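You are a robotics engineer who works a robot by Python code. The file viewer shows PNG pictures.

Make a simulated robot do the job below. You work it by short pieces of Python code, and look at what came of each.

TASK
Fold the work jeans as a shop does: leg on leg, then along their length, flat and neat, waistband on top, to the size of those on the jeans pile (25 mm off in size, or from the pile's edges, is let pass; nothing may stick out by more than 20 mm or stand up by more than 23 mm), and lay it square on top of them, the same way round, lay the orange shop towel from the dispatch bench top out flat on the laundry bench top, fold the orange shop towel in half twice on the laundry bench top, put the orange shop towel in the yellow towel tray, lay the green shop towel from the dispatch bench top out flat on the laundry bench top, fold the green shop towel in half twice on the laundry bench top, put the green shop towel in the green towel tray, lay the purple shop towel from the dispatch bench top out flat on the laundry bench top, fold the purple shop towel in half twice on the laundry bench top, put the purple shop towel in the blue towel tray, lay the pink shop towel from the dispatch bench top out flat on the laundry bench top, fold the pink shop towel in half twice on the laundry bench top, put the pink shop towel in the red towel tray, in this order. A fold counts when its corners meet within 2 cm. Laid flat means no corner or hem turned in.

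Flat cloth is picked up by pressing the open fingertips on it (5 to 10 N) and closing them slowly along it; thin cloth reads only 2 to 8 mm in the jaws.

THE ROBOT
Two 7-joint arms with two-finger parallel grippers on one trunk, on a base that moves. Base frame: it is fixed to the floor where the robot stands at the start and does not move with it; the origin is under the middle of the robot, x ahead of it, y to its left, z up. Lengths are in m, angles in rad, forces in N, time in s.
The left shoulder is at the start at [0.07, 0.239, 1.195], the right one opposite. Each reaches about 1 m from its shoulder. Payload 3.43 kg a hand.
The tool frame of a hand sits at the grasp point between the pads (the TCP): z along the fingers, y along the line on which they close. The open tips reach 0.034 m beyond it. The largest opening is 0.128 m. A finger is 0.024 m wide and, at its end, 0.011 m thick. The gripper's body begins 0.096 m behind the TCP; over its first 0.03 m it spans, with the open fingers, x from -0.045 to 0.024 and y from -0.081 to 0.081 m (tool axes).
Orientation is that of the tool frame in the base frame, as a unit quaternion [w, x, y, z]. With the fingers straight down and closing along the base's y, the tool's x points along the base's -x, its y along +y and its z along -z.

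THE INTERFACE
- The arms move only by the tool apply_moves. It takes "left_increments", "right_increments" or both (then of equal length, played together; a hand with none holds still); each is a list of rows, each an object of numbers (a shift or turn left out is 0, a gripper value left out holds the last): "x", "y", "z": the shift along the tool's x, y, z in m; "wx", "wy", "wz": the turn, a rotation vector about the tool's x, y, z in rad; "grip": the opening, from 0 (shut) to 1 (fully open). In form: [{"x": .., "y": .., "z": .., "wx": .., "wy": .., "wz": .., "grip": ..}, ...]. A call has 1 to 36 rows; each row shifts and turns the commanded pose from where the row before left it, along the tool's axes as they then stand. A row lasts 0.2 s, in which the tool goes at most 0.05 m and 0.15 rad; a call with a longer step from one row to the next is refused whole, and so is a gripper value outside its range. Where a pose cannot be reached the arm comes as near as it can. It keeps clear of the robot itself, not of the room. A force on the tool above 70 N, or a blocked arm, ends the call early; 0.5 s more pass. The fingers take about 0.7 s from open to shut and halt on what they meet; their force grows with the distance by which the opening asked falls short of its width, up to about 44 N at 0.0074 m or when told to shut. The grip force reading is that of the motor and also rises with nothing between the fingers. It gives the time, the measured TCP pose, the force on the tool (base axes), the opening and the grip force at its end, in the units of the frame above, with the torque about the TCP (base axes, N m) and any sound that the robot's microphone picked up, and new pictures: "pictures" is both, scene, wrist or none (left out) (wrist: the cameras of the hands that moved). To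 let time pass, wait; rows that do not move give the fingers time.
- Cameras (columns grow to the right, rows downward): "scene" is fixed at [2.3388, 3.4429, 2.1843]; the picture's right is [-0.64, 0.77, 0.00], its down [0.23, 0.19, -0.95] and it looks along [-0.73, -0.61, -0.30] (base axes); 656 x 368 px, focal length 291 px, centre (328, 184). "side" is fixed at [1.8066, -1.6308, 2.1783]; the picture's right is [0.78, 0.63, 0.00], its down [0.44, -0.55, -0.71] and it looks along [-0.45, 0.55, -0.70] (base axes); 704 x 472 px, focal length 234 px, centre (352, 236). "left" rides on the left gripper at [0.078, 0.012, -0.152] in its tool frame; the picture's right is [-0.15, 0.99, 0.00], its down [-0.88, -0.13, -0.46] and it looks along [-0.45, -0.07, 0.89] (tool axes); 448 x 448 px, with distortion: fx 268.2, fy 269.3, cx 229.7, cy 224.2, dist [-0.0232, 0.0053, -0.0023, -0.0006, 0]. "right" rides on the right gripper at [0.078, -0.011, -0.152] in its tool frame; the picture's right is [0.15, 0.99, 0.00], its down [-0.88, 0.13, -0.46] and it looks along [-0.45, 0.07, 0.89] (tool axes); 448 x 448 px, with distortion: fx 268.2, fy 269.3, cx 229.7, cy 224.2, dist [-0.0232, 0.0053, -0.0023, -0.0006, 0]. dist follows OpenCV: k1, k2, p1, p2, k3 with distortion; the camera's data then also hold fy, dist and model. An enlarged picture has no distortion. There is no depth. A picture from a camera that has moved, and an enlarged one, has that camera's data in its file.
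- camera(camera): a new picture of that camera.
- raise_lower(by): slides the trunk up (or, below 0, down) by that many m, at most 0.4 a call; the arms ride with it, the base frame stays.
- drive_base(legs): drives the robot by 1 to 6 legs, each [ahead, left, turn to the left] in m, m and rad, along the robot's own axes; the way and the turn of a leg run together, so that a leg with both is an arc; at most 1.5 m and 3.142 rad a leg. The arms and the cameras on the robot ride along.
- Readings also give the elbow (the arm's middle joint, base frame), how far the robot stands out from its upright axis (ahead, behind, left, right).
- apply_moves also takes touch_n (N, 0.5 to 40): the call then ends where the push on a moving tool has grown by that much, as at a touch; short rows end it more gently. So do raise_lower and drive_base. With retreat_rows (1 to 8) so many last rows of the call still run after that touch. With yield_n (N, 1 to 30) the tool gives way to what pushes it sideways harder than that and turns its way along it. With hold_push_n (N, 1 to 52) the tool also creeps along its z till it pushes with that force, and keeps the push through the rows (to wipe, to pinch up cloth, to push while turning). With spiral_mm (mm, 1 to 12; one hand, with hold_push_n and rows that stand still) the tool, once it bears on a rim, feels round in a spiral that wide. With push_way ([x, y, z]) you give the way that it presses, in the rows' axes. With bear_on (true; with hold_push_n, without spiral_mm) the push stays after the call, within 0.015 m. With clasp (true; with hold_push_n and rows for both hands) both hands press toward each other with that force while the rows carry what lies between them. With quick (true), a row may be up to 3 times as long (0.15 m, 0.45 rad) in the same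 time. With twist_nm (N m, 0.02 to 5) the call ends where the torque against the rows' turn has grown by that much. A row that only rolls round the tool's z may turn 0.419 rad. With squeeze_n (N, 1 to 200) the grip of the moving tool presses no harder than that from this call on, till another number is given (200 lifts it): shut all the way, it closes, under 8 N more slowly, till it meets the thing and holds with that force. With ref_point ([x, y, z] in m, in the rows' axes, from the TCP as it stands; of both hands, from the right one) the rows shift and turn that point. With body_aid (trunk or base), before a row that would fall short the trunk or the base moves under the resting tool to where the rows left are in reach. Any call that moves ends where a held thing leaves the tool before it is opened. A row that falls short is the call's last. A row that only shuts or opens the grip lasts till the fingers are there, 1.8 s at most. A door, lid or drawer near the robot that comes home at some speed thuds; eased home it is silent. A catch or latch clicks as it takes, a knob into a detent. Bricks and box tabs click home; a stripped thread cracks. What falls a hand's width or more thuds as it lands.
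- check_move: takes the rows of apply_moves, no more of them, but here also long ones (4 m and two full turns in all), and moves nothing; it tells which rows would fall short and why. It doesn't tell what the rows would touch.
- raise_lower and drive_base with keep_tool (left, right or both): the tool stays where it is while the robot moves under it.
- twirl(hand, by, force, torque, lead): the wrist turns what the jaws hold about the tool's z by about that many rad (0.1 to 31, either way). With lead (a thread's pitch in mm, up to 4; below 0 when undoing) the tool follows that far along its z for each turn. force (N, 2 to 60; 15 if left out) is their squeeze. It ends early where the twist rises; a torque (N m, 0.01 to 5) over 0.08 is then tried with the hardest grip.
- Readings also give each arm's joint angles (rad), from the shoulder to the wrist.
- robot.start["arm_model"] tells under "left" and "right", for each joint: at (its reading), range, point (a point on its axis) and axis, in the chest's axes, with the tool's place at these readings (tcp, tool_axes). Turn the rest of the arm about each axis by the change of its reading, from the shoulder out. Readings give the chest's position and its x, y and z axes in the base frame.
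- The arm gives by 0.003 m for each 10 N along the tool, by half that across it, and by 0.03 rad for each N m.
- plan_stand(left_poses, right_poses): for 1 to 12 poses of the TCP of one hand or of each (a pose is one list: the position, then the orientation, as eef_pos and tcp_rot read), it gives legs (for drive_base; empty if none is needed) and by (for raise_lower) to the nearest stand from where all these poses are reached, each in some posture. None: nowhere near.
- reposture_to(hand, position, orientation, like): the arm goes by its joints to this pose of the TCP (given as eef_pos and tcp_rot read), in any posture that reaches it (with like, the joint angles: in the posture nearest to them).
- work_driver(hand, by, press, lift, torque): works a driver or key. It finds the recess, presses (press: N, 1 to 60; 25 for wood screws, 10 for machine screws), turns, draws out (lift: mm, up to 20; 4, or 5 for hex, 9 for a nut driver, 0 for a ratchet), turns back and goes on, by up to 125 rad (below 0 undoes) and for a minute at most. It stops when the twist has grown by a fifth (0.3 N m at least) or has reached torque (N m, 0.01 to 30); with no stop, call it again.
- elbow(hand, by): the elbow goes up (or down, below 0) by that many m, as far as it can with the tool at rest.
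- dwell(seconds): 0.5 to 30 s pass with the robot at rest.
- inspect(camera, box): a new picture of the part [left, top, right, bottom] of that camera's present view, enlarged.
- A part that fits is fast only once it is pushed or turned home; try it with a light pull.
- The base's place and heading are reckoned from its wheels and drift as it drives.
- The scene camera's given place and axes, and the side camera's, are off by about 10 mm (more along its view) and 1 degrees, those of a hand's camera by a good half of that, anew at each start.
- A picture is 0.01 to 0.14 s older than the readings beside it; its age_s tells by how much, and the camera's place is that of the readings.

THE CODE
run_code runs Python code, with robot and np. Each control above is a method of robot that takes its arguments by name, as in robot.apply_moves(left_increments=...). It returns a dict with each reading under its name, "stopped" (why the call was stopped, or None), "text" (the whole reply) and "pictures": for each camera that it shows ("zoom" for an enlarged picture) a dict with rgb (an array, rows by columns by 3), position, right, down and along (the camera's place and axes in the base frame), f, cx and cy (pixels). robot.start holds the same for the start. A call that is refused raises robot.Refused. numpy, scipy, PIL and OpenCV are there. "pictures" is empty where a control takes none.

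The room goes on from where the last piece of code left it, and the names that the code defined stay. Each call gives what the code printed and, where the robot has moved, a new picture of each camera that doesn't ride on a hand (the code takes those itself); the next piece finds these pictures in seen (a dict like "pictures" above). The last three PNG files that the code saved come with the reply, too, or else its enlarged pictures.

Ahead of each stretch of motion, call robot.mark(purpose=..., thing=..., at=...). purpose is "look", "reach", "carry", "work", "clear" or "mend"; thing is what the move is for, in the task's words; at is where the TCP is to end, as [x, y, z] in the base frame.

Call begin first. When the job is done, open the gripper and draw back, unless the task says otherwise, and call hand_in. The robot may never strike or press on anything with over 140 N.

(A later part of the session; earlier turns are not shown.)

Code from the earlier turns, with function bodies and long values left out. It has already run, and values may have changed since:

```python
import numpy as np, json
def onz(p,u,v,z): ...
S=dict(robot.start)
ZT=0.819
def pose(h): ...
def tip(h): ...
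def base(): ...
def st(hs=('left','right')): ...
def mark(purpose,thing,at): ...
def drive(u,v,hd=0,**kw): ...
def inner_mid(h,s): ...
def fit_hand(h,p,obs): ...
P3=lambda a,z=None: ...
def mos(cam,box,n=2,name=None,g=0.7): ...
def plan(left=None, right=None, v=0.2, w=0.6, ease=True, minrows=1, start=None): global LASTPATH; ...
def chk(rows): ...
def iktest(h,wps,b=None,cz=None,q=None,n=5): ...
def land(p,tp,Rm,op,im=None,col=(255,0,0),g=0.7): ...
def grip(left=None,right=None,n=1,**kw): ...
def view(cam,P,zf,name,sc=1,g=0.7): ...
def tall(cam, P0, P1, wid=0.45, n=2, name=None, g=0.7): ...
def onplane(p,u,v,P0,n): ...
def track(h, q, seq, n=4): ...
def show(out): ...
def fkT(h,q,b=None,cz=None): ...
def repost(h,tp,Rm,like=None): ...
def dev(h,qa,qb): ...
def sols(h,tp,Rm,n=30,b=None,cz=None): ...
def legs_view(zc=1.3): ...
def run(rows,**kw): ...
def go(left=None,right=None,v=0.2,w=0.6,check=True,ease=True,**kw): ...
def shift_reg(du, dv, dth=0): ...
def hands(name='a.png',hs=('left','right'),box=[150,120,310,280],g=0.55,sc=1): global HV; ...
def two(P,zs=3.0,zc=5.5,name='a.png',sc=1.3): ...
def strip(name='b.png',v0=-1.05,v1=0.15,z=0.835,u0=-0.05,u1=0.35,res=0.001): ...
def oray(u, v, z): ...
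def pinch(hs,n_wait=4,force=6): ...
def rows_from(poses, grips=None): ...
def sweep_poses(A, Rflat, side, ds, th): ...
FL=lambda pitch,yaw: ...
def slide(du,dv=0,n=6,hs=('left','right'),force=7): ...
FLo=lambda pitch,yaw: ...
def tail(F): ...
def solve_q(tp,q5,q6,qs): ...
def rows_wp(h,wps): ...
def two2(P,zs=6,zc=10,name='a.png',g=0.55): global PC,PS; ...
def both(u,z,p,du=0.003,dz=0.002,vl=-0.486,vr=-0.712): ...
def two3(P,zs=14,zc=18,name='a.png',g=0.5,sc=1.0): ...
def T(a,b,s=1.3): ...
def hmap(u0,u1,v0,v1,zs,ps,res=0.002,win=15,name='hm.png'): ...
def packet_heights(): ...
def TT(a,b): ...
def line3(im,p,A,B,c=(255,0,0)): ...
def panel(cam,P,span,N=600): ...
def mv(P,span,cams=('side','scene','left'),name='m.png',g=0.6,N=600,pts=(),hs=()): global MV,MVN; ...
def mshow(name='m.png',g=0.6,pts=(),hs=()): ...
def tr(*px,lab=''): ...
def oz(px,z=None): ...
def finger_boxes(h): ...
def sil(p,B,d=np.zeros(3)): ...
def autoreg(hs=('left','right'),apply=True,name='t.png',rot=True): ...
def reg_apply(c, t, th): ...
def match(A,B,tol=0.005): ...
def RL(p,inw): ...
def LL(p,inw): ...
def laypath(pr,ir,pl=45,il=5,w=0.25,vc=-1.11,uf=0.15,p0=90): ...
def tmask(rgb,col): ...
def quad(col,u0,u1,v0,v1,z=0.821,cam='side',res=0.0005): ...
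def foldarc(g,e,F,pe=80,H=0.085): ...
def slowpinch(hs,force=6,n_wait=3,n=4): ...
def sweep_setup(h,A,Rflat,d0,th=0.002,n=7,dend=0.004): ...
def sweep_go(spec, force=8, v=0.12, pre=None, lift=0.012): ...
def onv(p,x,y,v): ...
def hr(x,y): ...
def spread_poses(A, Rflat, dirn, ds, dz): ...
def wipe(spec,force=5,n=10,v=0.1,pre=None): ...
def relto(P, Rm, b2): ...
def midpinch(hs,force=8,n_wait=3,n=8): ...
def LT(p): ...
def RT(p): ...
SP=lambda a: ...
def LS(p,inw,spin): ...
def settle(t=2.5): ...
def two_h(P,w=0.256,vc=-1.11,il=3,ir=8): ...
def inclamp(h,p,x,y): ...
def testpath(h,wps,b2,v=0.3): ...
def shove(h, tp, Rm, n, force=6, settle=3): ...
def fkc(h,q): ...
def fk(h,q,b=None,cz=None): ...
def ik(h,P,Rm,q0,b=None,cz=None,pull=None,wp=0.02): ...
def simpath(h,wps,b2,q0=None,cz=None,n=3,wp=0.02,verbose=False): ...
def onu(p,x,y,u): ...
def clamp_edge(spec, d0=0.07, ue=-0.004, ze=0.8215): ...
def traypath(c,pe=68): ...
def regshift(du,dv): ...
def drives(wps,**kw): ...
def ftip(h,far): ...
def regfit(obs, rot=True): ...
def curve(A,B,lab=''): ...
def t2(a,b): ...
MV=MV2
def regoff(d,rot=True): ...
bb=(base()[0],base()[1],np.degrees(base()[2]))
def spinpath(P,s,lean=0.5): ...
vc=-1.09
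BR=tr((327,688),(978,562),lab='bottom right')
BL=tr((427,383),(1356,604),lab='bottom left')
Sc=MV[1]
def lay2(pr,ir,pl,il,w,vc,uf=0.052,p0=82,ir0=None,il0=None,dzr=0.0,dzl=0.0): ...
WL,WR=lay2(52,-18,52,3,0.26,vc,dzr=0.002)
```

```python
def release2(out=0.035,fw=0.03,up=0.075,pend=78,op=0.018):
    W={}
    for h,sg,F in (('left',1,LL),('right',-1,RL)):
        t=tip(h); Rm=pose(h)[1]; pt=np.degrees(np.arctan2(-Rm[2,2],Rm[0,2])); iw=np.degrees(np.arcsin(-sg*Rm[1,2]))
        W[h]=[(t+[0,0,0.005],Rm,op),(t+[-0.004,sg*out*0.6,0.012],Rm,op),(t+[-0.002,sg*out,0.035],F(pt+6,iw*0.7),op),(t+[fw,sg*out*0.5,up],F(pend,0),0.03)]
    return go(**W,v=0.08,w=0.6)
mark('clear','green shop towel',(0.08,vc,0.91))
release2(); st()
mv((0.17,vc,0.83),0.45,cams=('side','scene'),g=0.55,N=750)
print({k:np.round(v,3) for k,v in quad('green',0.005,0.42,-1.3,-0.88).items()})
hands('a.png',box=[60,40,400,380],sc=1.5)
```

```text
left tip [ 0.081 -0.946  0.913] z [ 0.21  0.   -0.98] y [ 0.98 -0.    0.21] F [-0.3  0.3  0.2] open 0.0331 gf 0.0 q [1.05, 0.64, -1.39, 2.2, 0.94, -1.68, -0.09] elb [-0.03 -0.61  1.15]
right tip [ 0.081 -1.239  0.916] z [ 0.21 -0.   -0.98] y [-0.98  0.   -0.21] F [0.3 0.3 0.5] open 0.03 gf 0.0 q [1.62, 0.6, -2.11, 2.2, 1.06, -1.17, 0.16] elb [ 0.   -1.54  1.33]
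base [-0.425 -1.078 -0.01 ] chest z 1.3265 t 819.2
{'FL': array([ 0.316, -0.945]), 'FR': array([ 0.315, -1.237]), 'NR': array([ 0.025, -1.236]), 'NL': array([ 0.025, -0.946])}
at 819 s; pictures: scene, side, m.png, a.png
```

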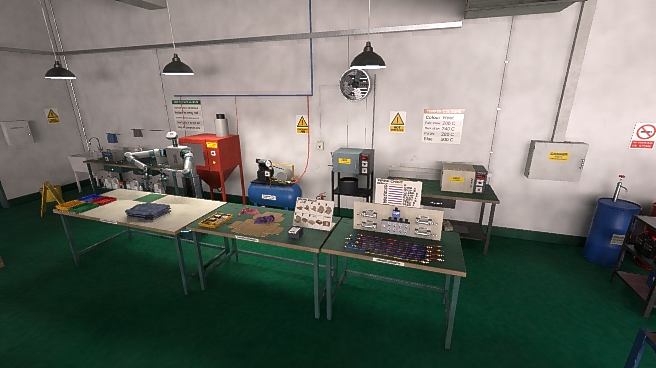

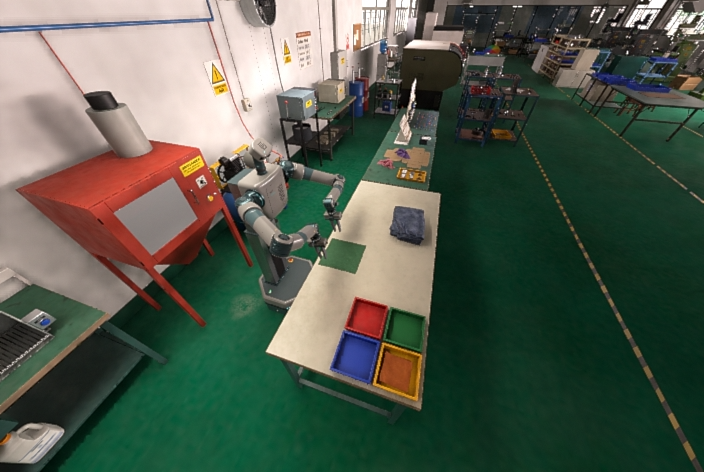

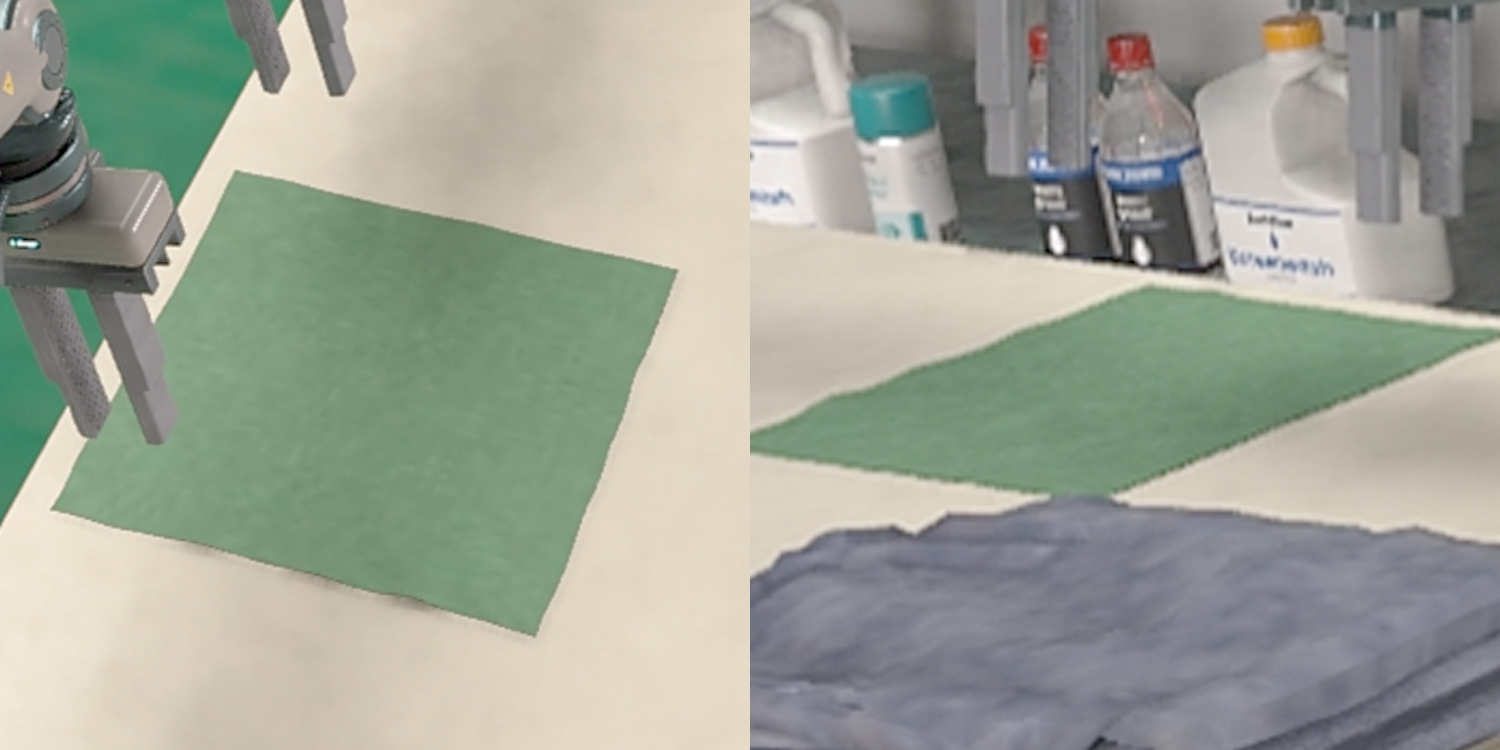

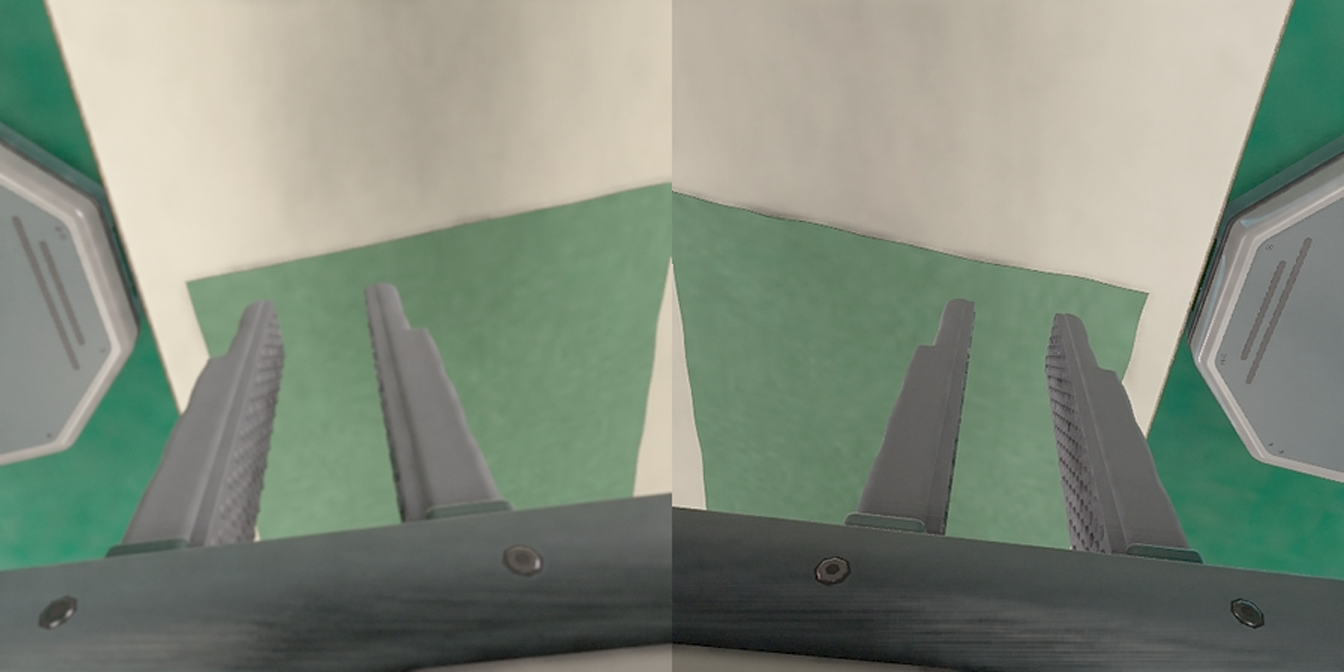

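```python
def hv(h,x,y,z=0.821,sc=1.5):
    p=HV[h]; W_=p['rgb'].shape[1]; return onz(p,(x/sc)%W_,y/sc,z)
a=hv('left',187,282); b=hv('right',1148,294); print(np.round(a,4),np.round(b,4),np.round(hv('left',47,5,ZT),4),np.round(hv('left',178,412,ZT),4),np.round(hv('right',1290,5,ZT),4),np.round(hv('right',1150,430,ZT),4))
def slide2(vc,u0,du,w=0.22,pt=82,op=0.03,force=5,zc=0.828):
    go(left=[((u0,vc+w/2,0.86),LL(pt,0),op),((u0,vc+w/2,zc),LL(pt,0),op)],right=[((u0,vc-w/2,0.86),RL(pt,0),op),((u0,vc-w/2,zc),RL(pt,0),op)],v=0.1)
    n=max(3,int(abs(du)/0.014)); rows={}
    for h in ('left','right'):
        d=pose(h)[1].T@np.array([du,0,0])/n; rows[h]=[dict()]*3+[dict(x=float(d[0]),y=float(d[1]),z=float(d[2]))]*n+[dict()]
    run(rows,hold_push_n=force); st()
vc=-1.091
mark('work','green shop towel',(0.046,vc,0.822))
slide2(vc,0.10,-0.053)
print({k:np.round(v,3) for k,v in quad('green',0.1,0.42,-1.3,-0.88).items()})
mv((0.08,vc,0.83),0.45,cams=('side','scene'),g=0.55,N=750)
hands('a.png',box=[110,90,350,330],sc=1.5)
```

```text
[ 0.0263 -0.9453  0.821 ] [ 0.0231 -1.2377  0.821 ] [ 0.0024 -0.8208  0.819 ] [ 8.0000e-04 -1.0199e+00  8.1900e-01] [-9.0000e-04 -1.3718e+00  8.1900e-01] [-6.0000e-04 -1.1545e+00  8.1900e-01]
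left tip [ 0.05  -0.981  0.825] z [ 0.15 -0.   -0.99] y [0.99 0.   0.15] F [ 2.8  1.2 13.9] open 0.0295 gf 0.0 q [0.92, 0.55, -1.46, 2.07, 0.82, -1.6, -0.09] elb [-0.05 -0.65  1.1 ]
right tip [ 0.052 -1.2    0.826] z [ 0.14 -0.   -0.99] y [-0.99 -0.   -0.14] F [ 2.4 -0.8 15.7] open 0.0296 gf 0.0 q [1.43, 0.48, -2.12, 2.07, 0.97, -1.14, 0.22] elb [ 0.03 -1.5   1.26]
base [-0.425 -1.078 -0.01 ] chest z 1.3268 t 822.9
{'FL': array([ 0.267, -0.946]), 'FR': array([ 0.266, -1.236]), 'NR': array([ 0.101, -1.235]), 'NL': array([ 0.101, -0.947])}
at 823 s; pictures: scene, side, m.png, a.png
```

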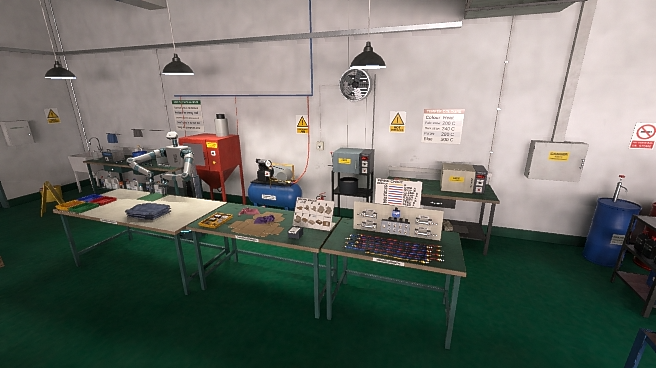

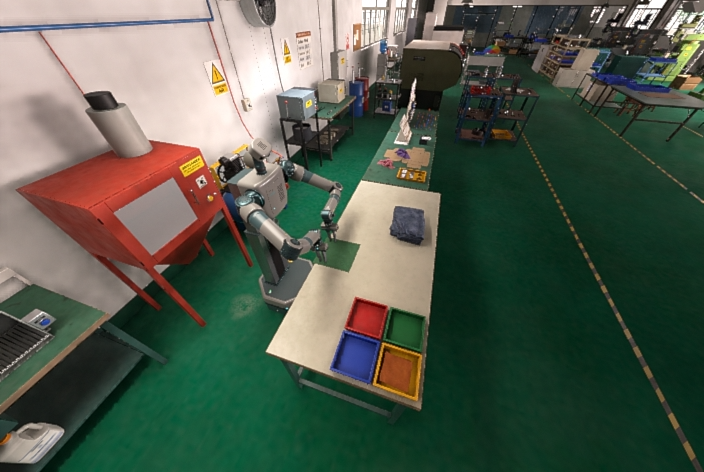

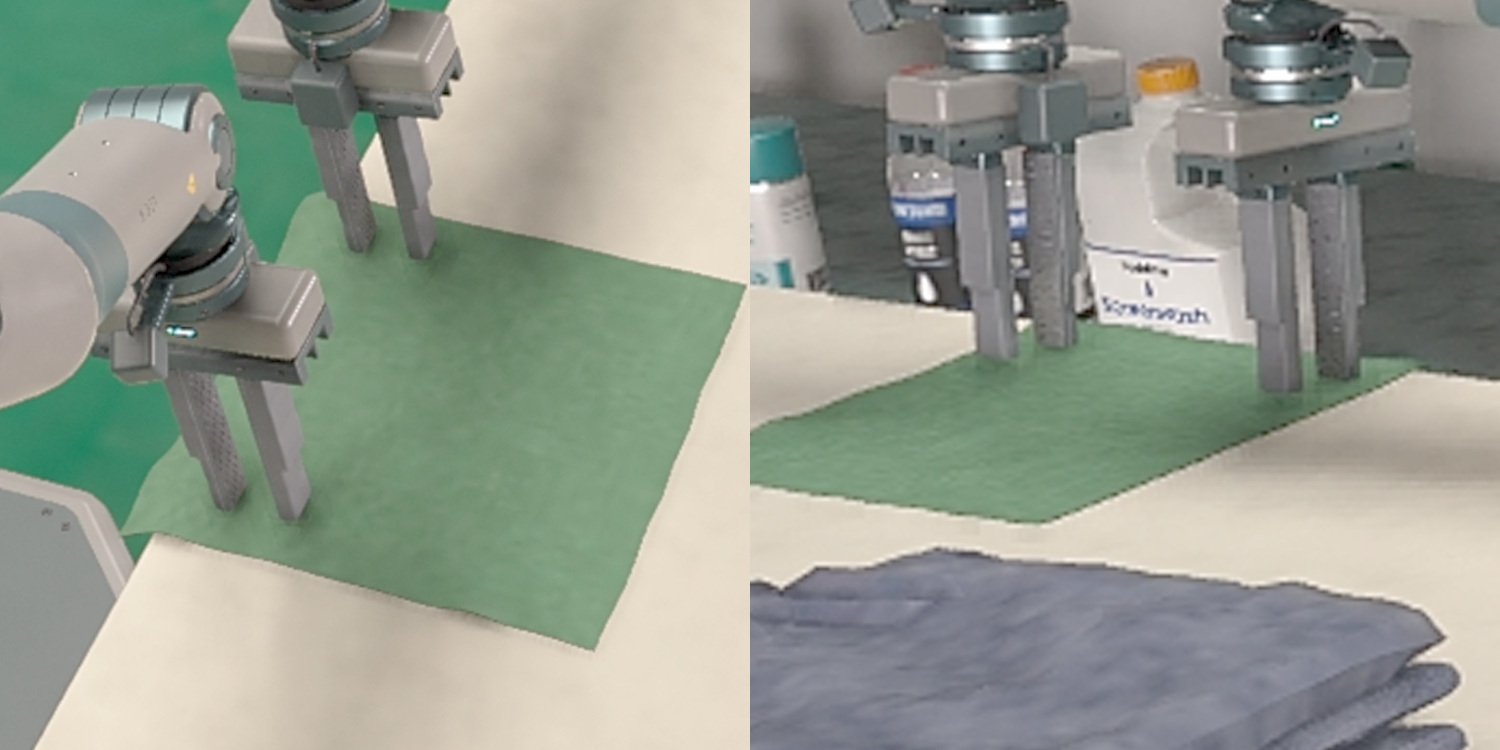

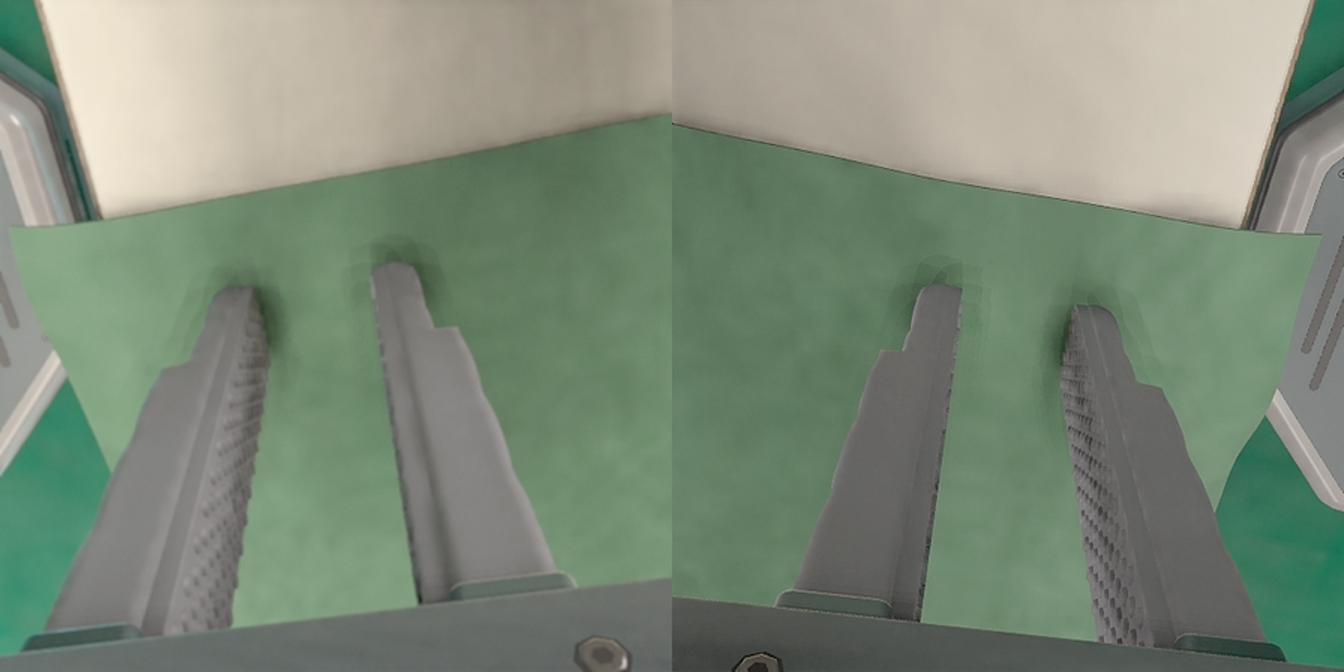

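```python
def edge_approach(vl,vr,il=0,ir=0,pc=20,op=0.06,bu=-0.565,bv=None,hs=('left','right')):
    V={'left':(vl,LL,il),'right':(vr,RL,ir)}; b=base(); dub=bu-b[0]
    W={}
    for h in hs:
        v_,F,iw=V[h]; t=tip(h)
        W[h]=[(t+[0,0,0.022],pose(h)[1],None),((min(-0.062-dub,t[0]+0.03),v_,0.872),F(72,iw*0.5),op)]
    go(**W,v=0.12)
    if abs(dub)>0.02: drive(bu,b[1] if bv is None else bv,0)
    W={}
    for h in hs:
        v_,F,iw=V[h]
        W[h]=[((-0.062,v_,0.86),F(45,iw),op),((-0.058,v_,0.84),F(pc+4,iw),op),((-0.04,v_,0.83),F(pc,iw),op),((-0.012,v_,0.8215),F(pc,iw),op)]
    go(**W,v=0.12,w=0.55); st(hs)
mark('reach','green shop towel',(-0.005,vc,0.821))
edge_approach(vc+0.128,vc-0.128,bv=-1.09)
hands('a.png',box=[130,110,330,310],sc=1.5)
mv((0.0,vc,0.82),0.36,cams=('side',),g=0.55,N=750,hs=('left','right'))
```

```text
left tip [-0.013 -0.965  0.822] z [ 0.94 -0.   -0.34] y [0.34 0.   0.94] F [ 0.3 -0.2  0.7] open 0.0604 gf 0.0 q [0.7, 0.57, -1.83, 1.97, -0.66, -1.56, 0.28] elb [-0.26 -0.65  1.03]
right tip [-0.012 -1.216  0.823] z [ 0.94  0.   -0.34] y [-0.34 -0.   -0.94] F [ 0.1  0.4 -0.2] open 0.06 gf 0.1 q [0.86, 0.52, -2.05, 1.97, -0.56, -1.66, 0.43] elb [-0.21 -1.52  1.06]
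base [-0.566 -1.091 -0.004] chest z 1.3247 t 829.4
at 829 s; pictures: scene, side, a.png, m.png
```

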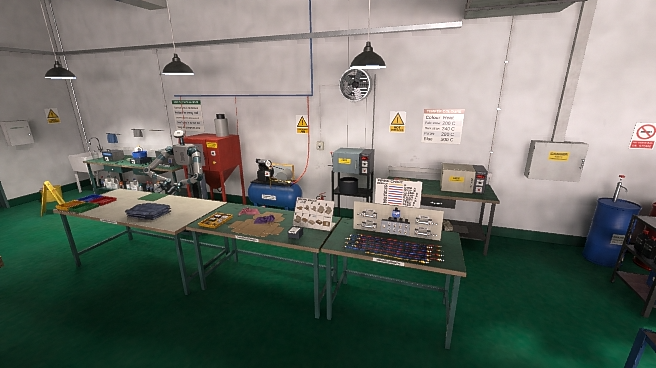

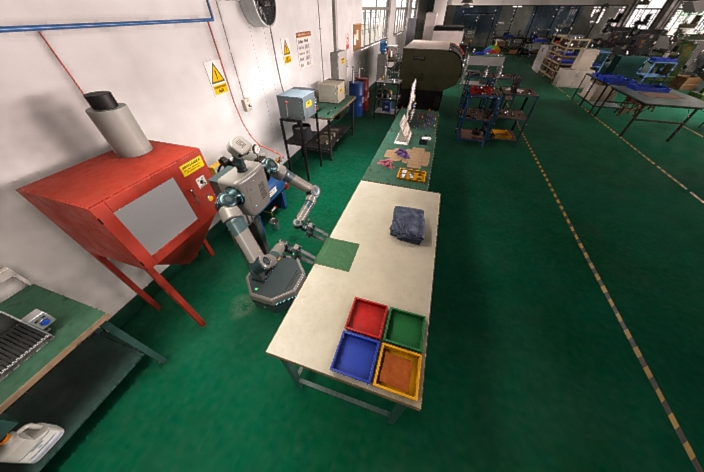

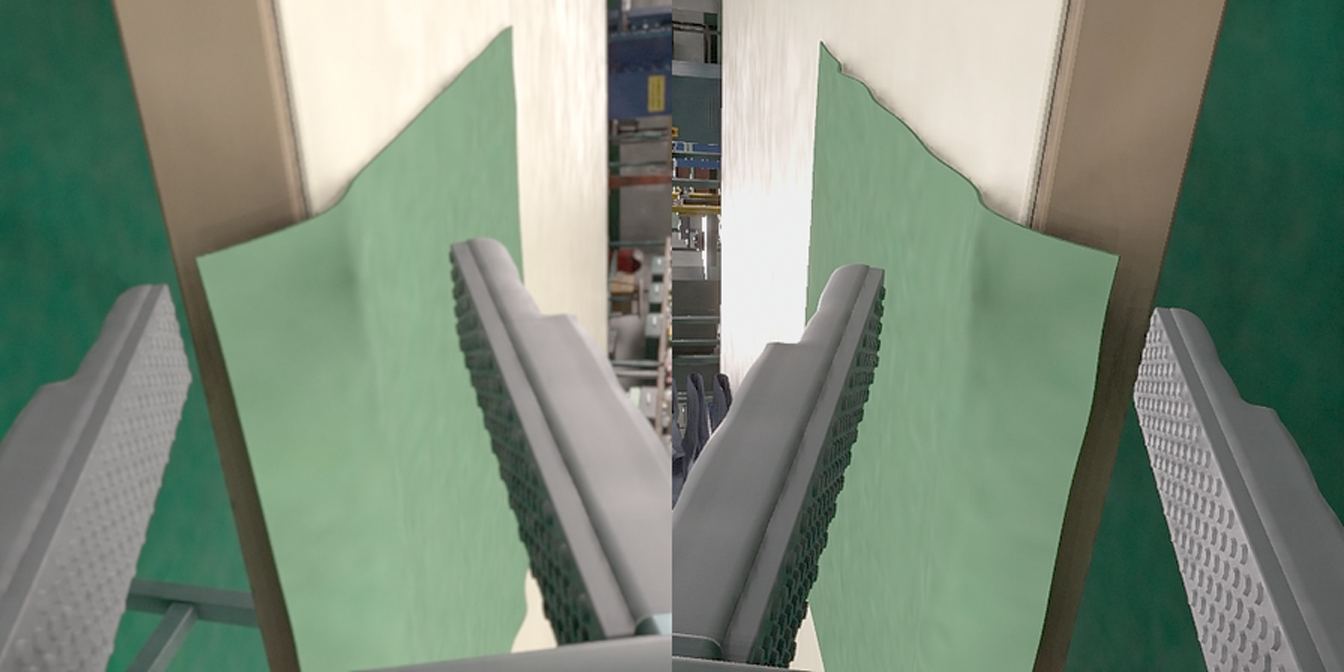

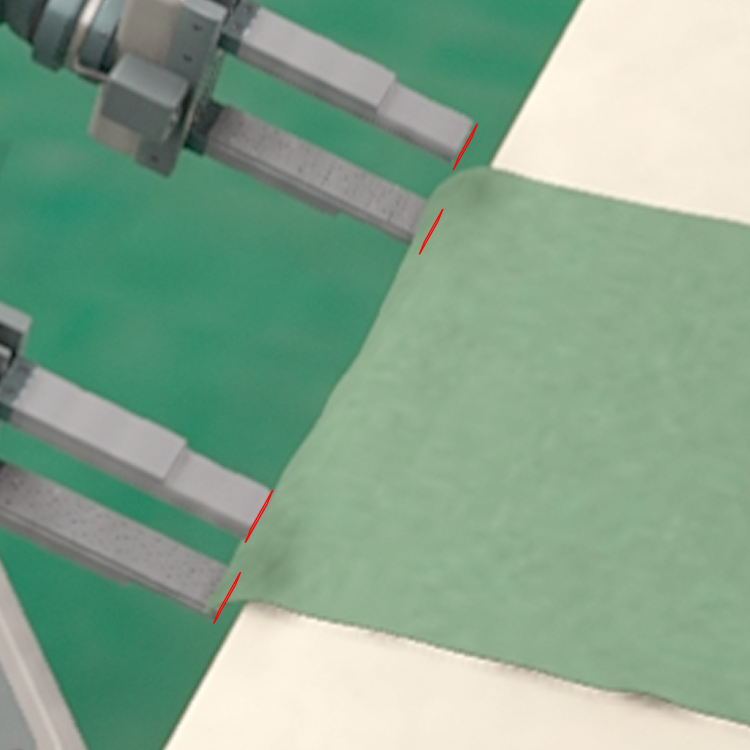

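```python
def clamp_edge(spec,d0=0.06,ue=-0.0065,ze=0.8215,dz=0.004):
    rows={}
    for h,(v_,R_) in spec.items():
        sp=-R_[2,2]; a=tip(h); P0=np.array([ue+d0/2*sp,v_,ze-dz]); W=[]
        for s in (0.5,0.9,1): W.append((a+s*(P0-a),R_,None))
        ds=np.array([0.8,0.6,0.4,0.2,0.0])*d0
        for i,d in enumerate(ds):
            dn=ds[min(i+1,len(ds)-1)]; W.append((np.array([ue+dn/2*sp,v_,ze-dz*d/d0]),R_,d))
        rows[h]=rows_wp(h,W)[h]+[dict(),dict()]
    return run(rows)
clamp_edge({'left':(vc+0.128,LL(20,0)),'right':(vc-0.128,RL(20,0))}); st()
hands('a.png',box=[170,150,290,270],sc=1.5)
mv((0.0,vc,0.82),0.36,cams=('side',),g=0.55,N=750)
print({k:np.round(v,3) for k,v in quad('green',0.1,0.42,-1.3,-0.88).items()})
```

```text
left tip [-0.006 -0.96   0.824] z [ 0.94  0.   -0.34] y [0.34 0.   0.94] F [-0.5 -0.6  6.4] open 0.0019 gf 43.8 q [0.71, 0.57, -1.83, 1.96, -0.65, -1.55, 0.29] elb [-0.26 -0.64  1.03]
right tip [-0.005 -1.221  0.825] z [ 0.94 -0.   -0.33] y [-0.33  0.   -0.94] F [ 0.1 -0.2  5.3] open 0.0016 gf 43.3 q [0.86, 0.53, -2.04, 1.96, -0.56, -1.64, 0.43] elb [-0.22 -1.52  1.07]
base [-0.566 -1.091 -0.004] chest z 1.3277 t 832.0
{'FL': array([ 0.26 , -0.943]), 'FR': array([ 0.264, -1.234]), 'NR': array([ 0.101, -1.235]), 'NL': array([ 0.101, -0.945])}
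at 832 s; pictures: scene, side, a.png, m.png
```

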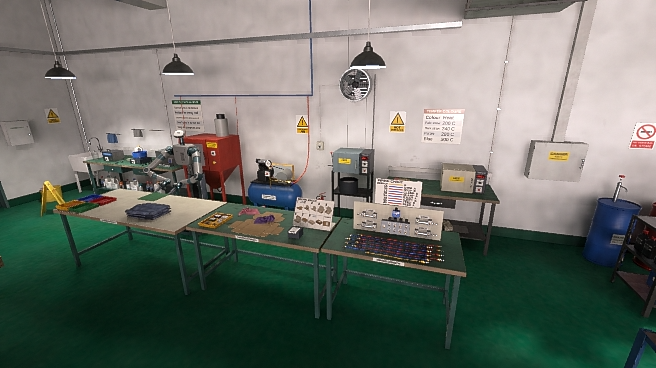

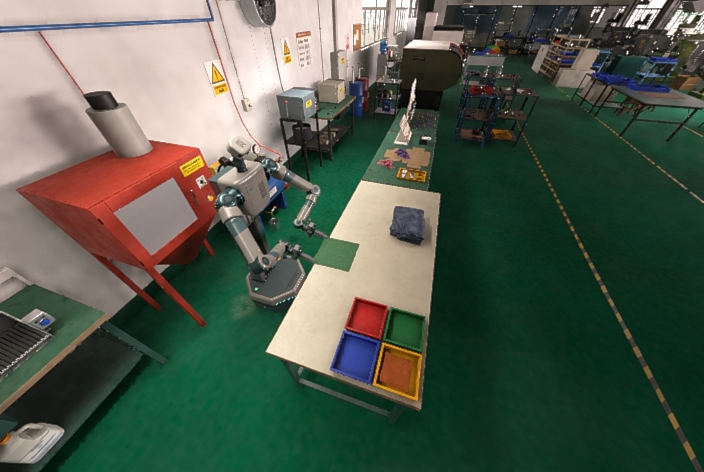

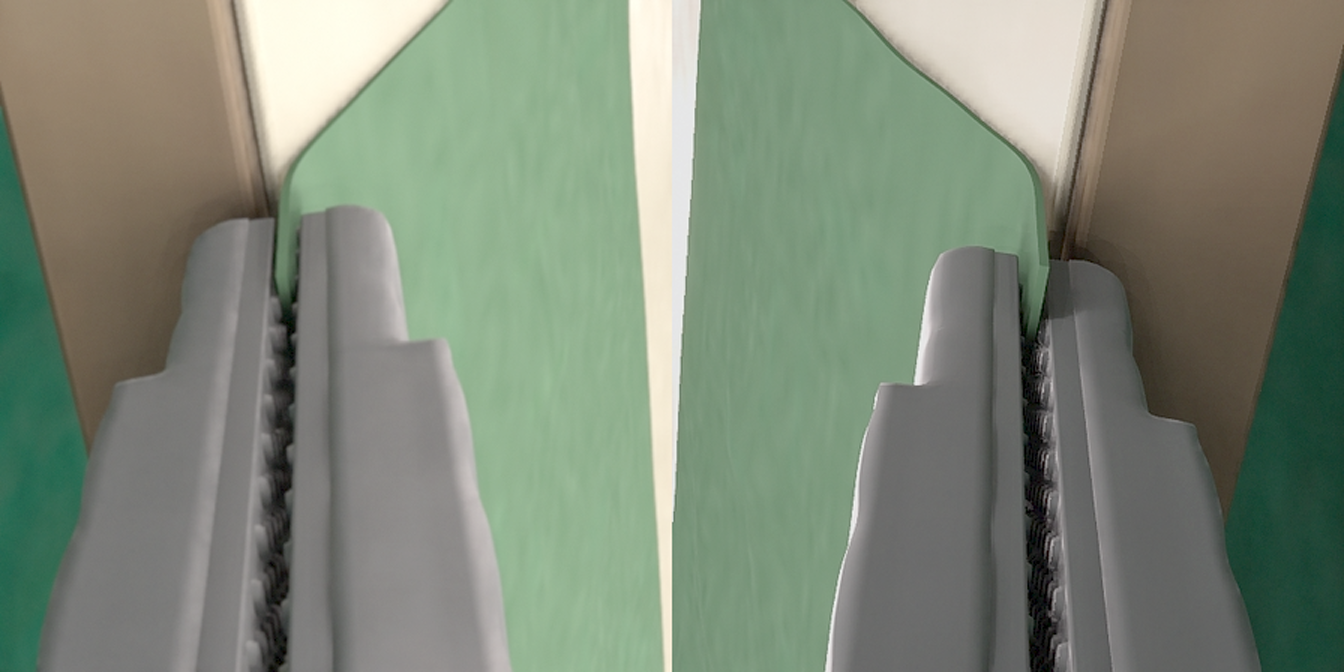

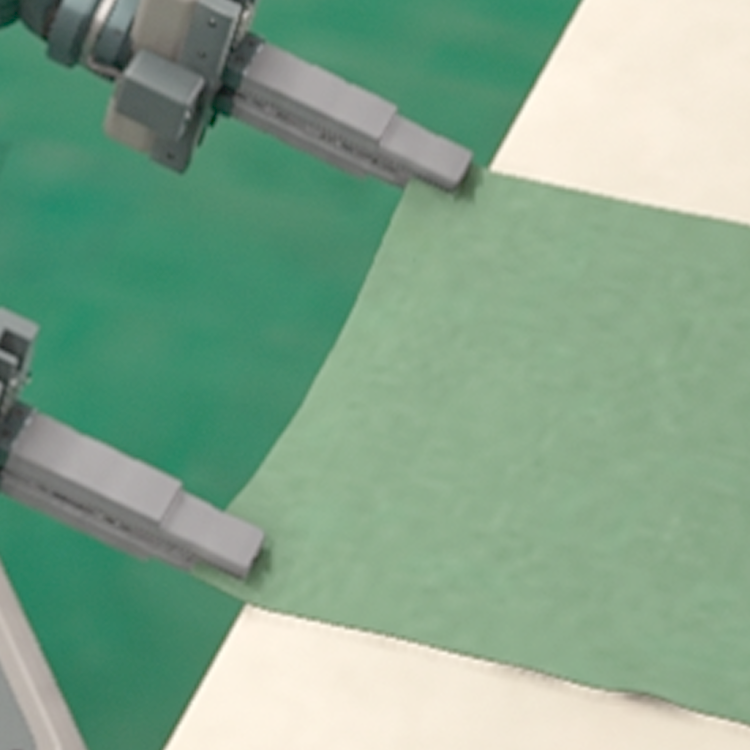

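```python
assert min(S['left_opening'],S['right_opening'])>0.001
wv=0.259; vc=-1.0905
def th(P,w,vc,il=0,ir=0): return dict(left=[((u,vc+w/2,z),LL(p,il),None) for u,z,p in P],right=[((u,vc-w/2,z),RL(p,ir),None) for u,z,p in P])
mark('work','green shop towel',(0.058,vc,0.838))
P1=[(-0.003,0.845,27),(0.025,0.90,48),(0.065,1.0,72),(0.075,1.07,84),(0.058,1.108,88)]
P2=[(0.072,1.075,90),(0.13,1.01,90),(0.205,0.945,88)]
P3=[(0.19,0.925,78),(0.13,0.895,62),(0.08,0.858,52),(0.058,0.838,48)]
print(chk(plan(**th(P1+P2+P3,wv,vc),v=0.2))['text'][:200])
go(**th(P1,wv,vc),v=[0.1,0.13,0.14,0.1,0.06],w=0.5); st()
```

```text
every row is in reach
left tip [ 0.063 -0.964  1.104] z [ 0.03  0.01 -1.  ] y [ 1.   -0.    0.03] F [0.5 0.3 0.4] open 0.0019 gf 44.2 q [1.53, 0.51, -1.36, 1.7, 1.53, -1.76, -0.39] elb [-0.1  -0.67  1.31]
right tip [ 0.061 -1.223  1.104] z [ 0.02 -0.   -1.  ] y [-1.   -0.   -0.02] F [-0.4  0.7 -1.1] open 0.0017 gf 43.9 q [1.63, 0.53, -1.51, 1.7, 1.61, -1.65, -0.4] elb [-0.11 -1.52  1.35]
base [-0.566 -1.091 -0.004] chest z 1.3221 t 836.8
at 837 s; pictures: scene, side
```

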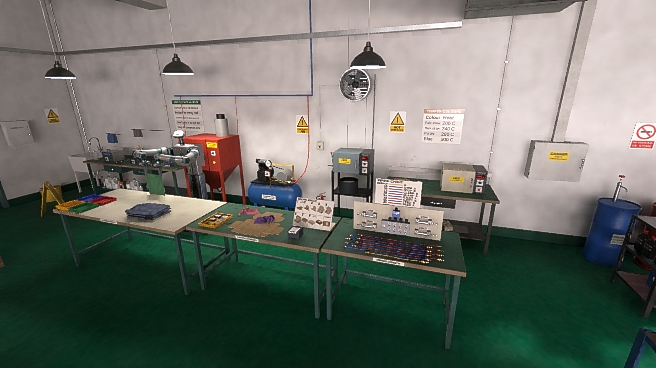

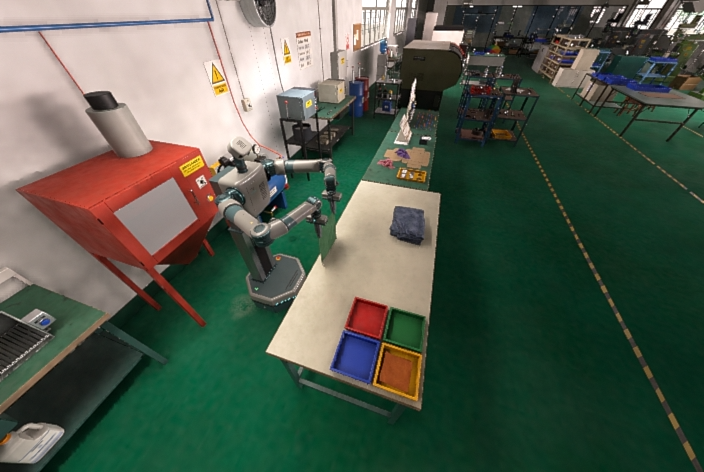

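```python
mv((0.06,vc,0.96),0.42,cams=('side','scene'),g=0.55,N=700)
hands('a.png',box=[130,60,330,260],sc=1.5)
```

```text
at 838 s; pictures: m.png, a.png
```

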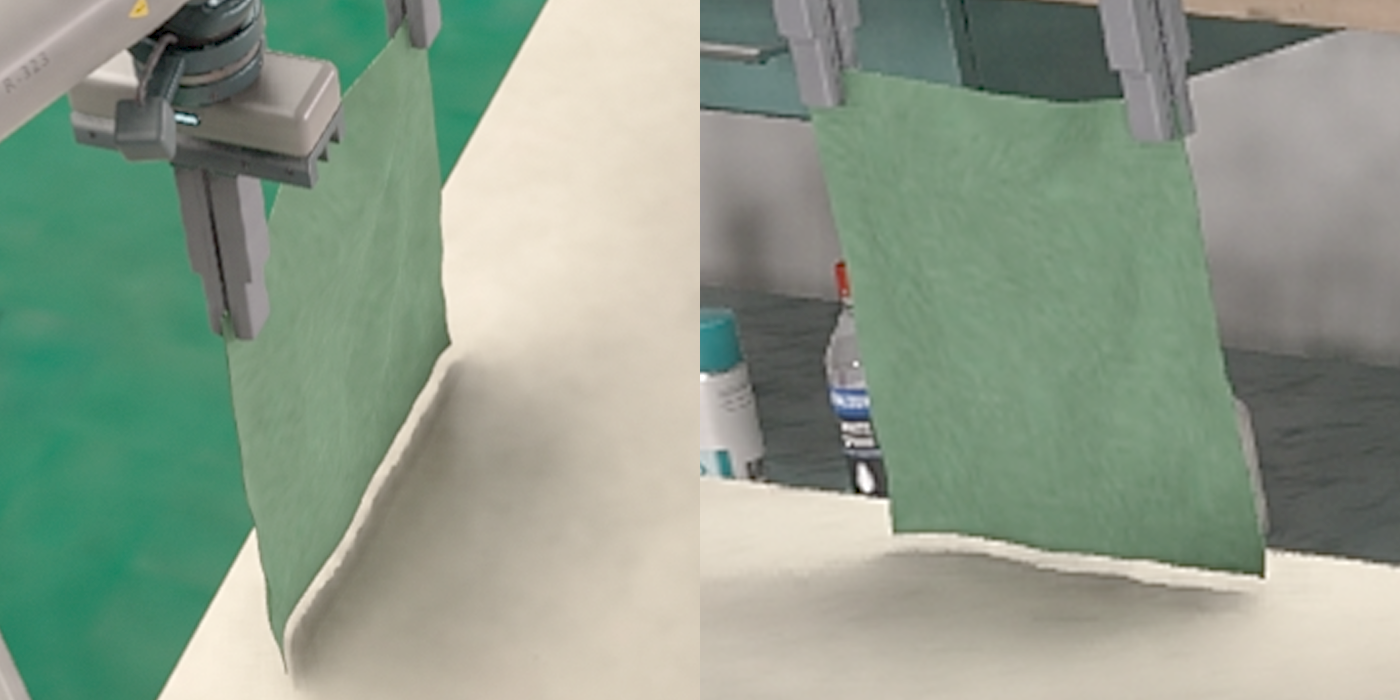

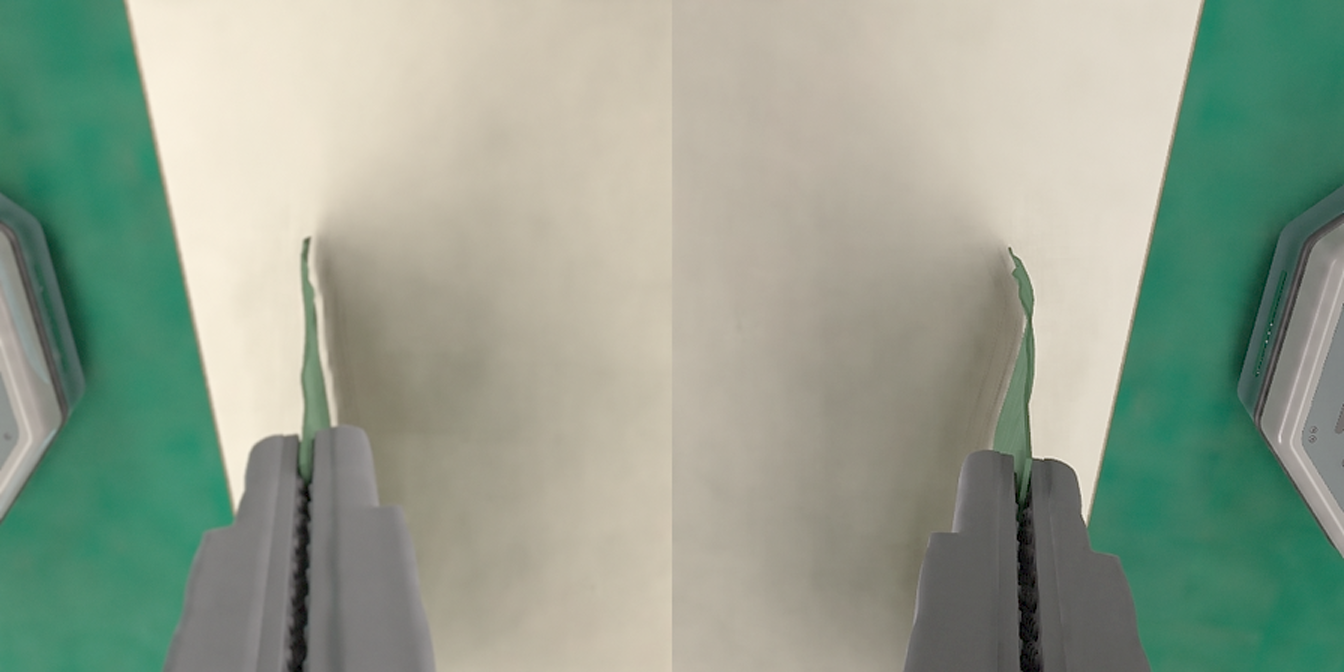

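```python
P2=[(0.078,1.088,90),(0.10,1.06,90),(0.152,1.005,89),(0.228,0.945,85)]
go(**th(P2,wv,vc),v=0.1,w=0.5); st()
mv((0.13,vc,0.86),0.42,cams=('side','scene'),g=0.55,N=700)
hands('a.png',box=[60,20,400,360],sc=1.5)
print({k:np.round(v,3) for k,v in quad('green',0.01,0.13,-1.3,-0.88).items()})
```

```text
left tip [ 0.227 -0.959  0.945] z [ 0.08  0.   -1.  ] y [1.   0.   0.08] F [0.3 0.4 0.3] open 0.0019 gf 43.7 q [1.36, 0.27, -1.43, 0.96, 1.3, -1.46, -0.88] elb [-0.08 -0.77  1.24]
right tip [ 0.227 -1.217  0.945] z [ 0.09  0.   -1.  ] y [-1.    0.   -0.09] F [0.  0.3 0.9] open 0.0017 gf 43.8 q [1.42, 0.26, -1.57, 0.96, 1.41, -1.39, -0.86] elb [-0.08 -1.41  1.26]
base [-0.566 -1.091 -0.004] chest z 1.3246 t 841.1
{'FL': array([ 0.074, -0.939]), 'FR': array([ 0.129, -1.234]), 'NR': array([ 0.065, -1.233]), 'NL': array([ 0.06 , -0.938])}
at 842 s; pictures: scene, side, m.png, a.png
```

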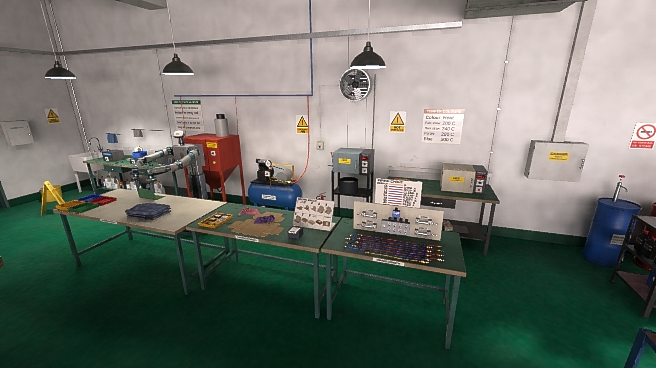

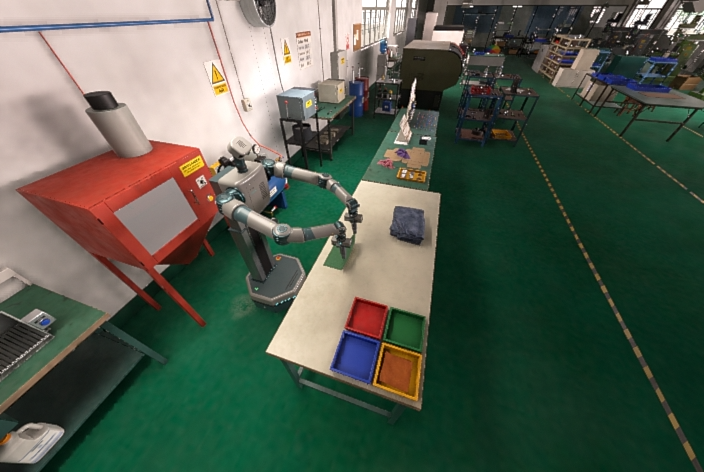

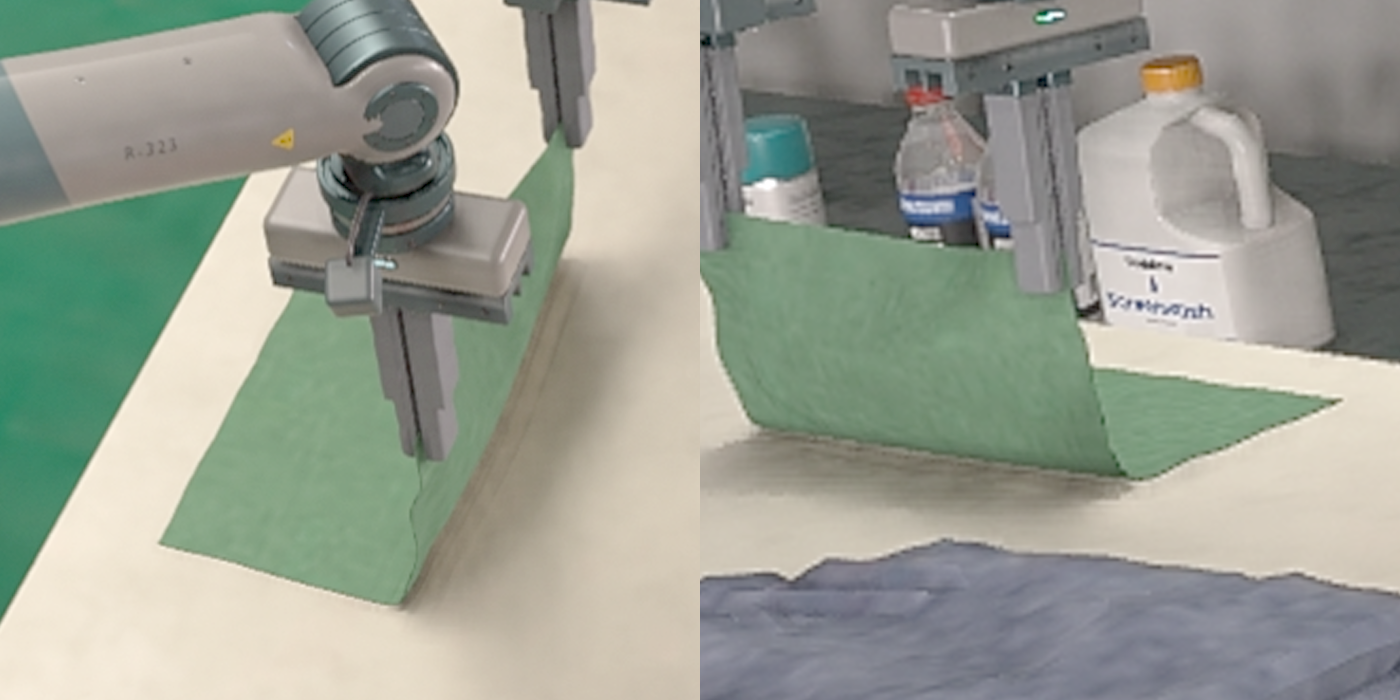

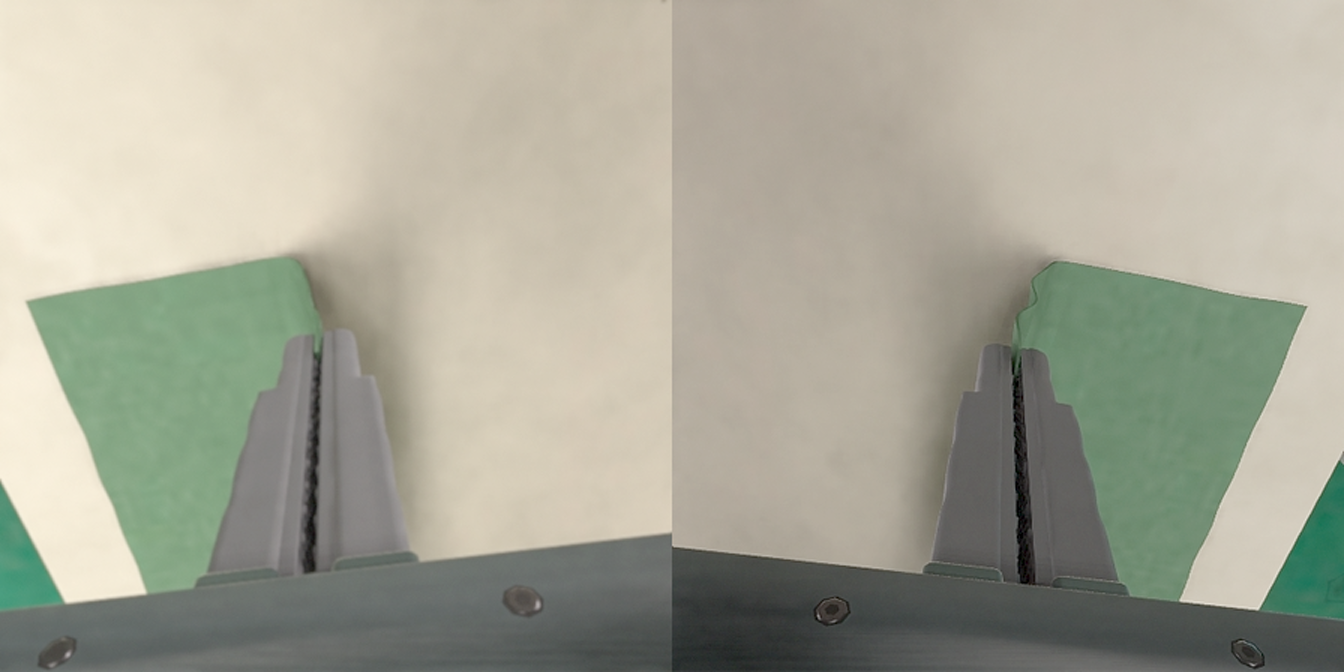

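```python
cl=hv('left',26,301); cr=hv('right',1308,306); print(np.round(cl,4),np.round(cr,4))
def land(cl,cr,bl,br,ol,orr,il=0,ir=0,ze=0.838,pe=48):
    W={}
    for h,c_,b_,o,F,iw in (('left',cl,bl,-ol,LL,il),('right',cr,br,orr,RL,ir)):
        ue=c_[0]+b_+0.003; v_=c_[1]+o; t=tip(h); W[h]=[]
        for s,z,p in ((0.2,0.928,78),(0.55,0.897,62),(0.86,0.86,52),(1,ze,pe)):
            W[h].append(((t[0]+s*(ue-t[0]),t[1]+s*(v_-t[1]),z),F(p,iw),None))
    go(**W,v=0.09,w=0.5); st()
land(cl,cr,0.025,0.022,0.0165,0.015)
mv((0.13,vc,0.83),0.42,cams=('side',),g=0.55,N=700)
hands('a.png',box=[150,130,310,290],sc=1.5)
```

```text
[ 0.0692 -0.9409  0.821 ] [ 0.0622 -1.2356  0.821 ]
left tip [ 0.097 -0.96   0.837] z [ 0.67 -0.   -0.74] y [0.74 0.   0.67] F [-0.3  0.2 -0.3] open 0.0019 gf 43.7 q [1.02, 0.58, -1.66, 1.89, 0.25, -1.3, 0.01] elb [-0.17 -0.64  1.13]
right tip [ 0.089 -1.219  0.841] z [ 0.67  0.   -0.74] y [-0.74  0.   -0.67] F [ 0.2  0.2 -1.3] open 0.0017 gf 43.7 q [1.13, 0.57, -1.8, 1.91, 0.27, -1.29, 0.12] elb [-0.16 -1.54  1.15]
base [-0.566 -1.091 -0.004] chest z 1.3229 t 845.3
at 845 s; pictures: scene, side, m.png, a.png
```

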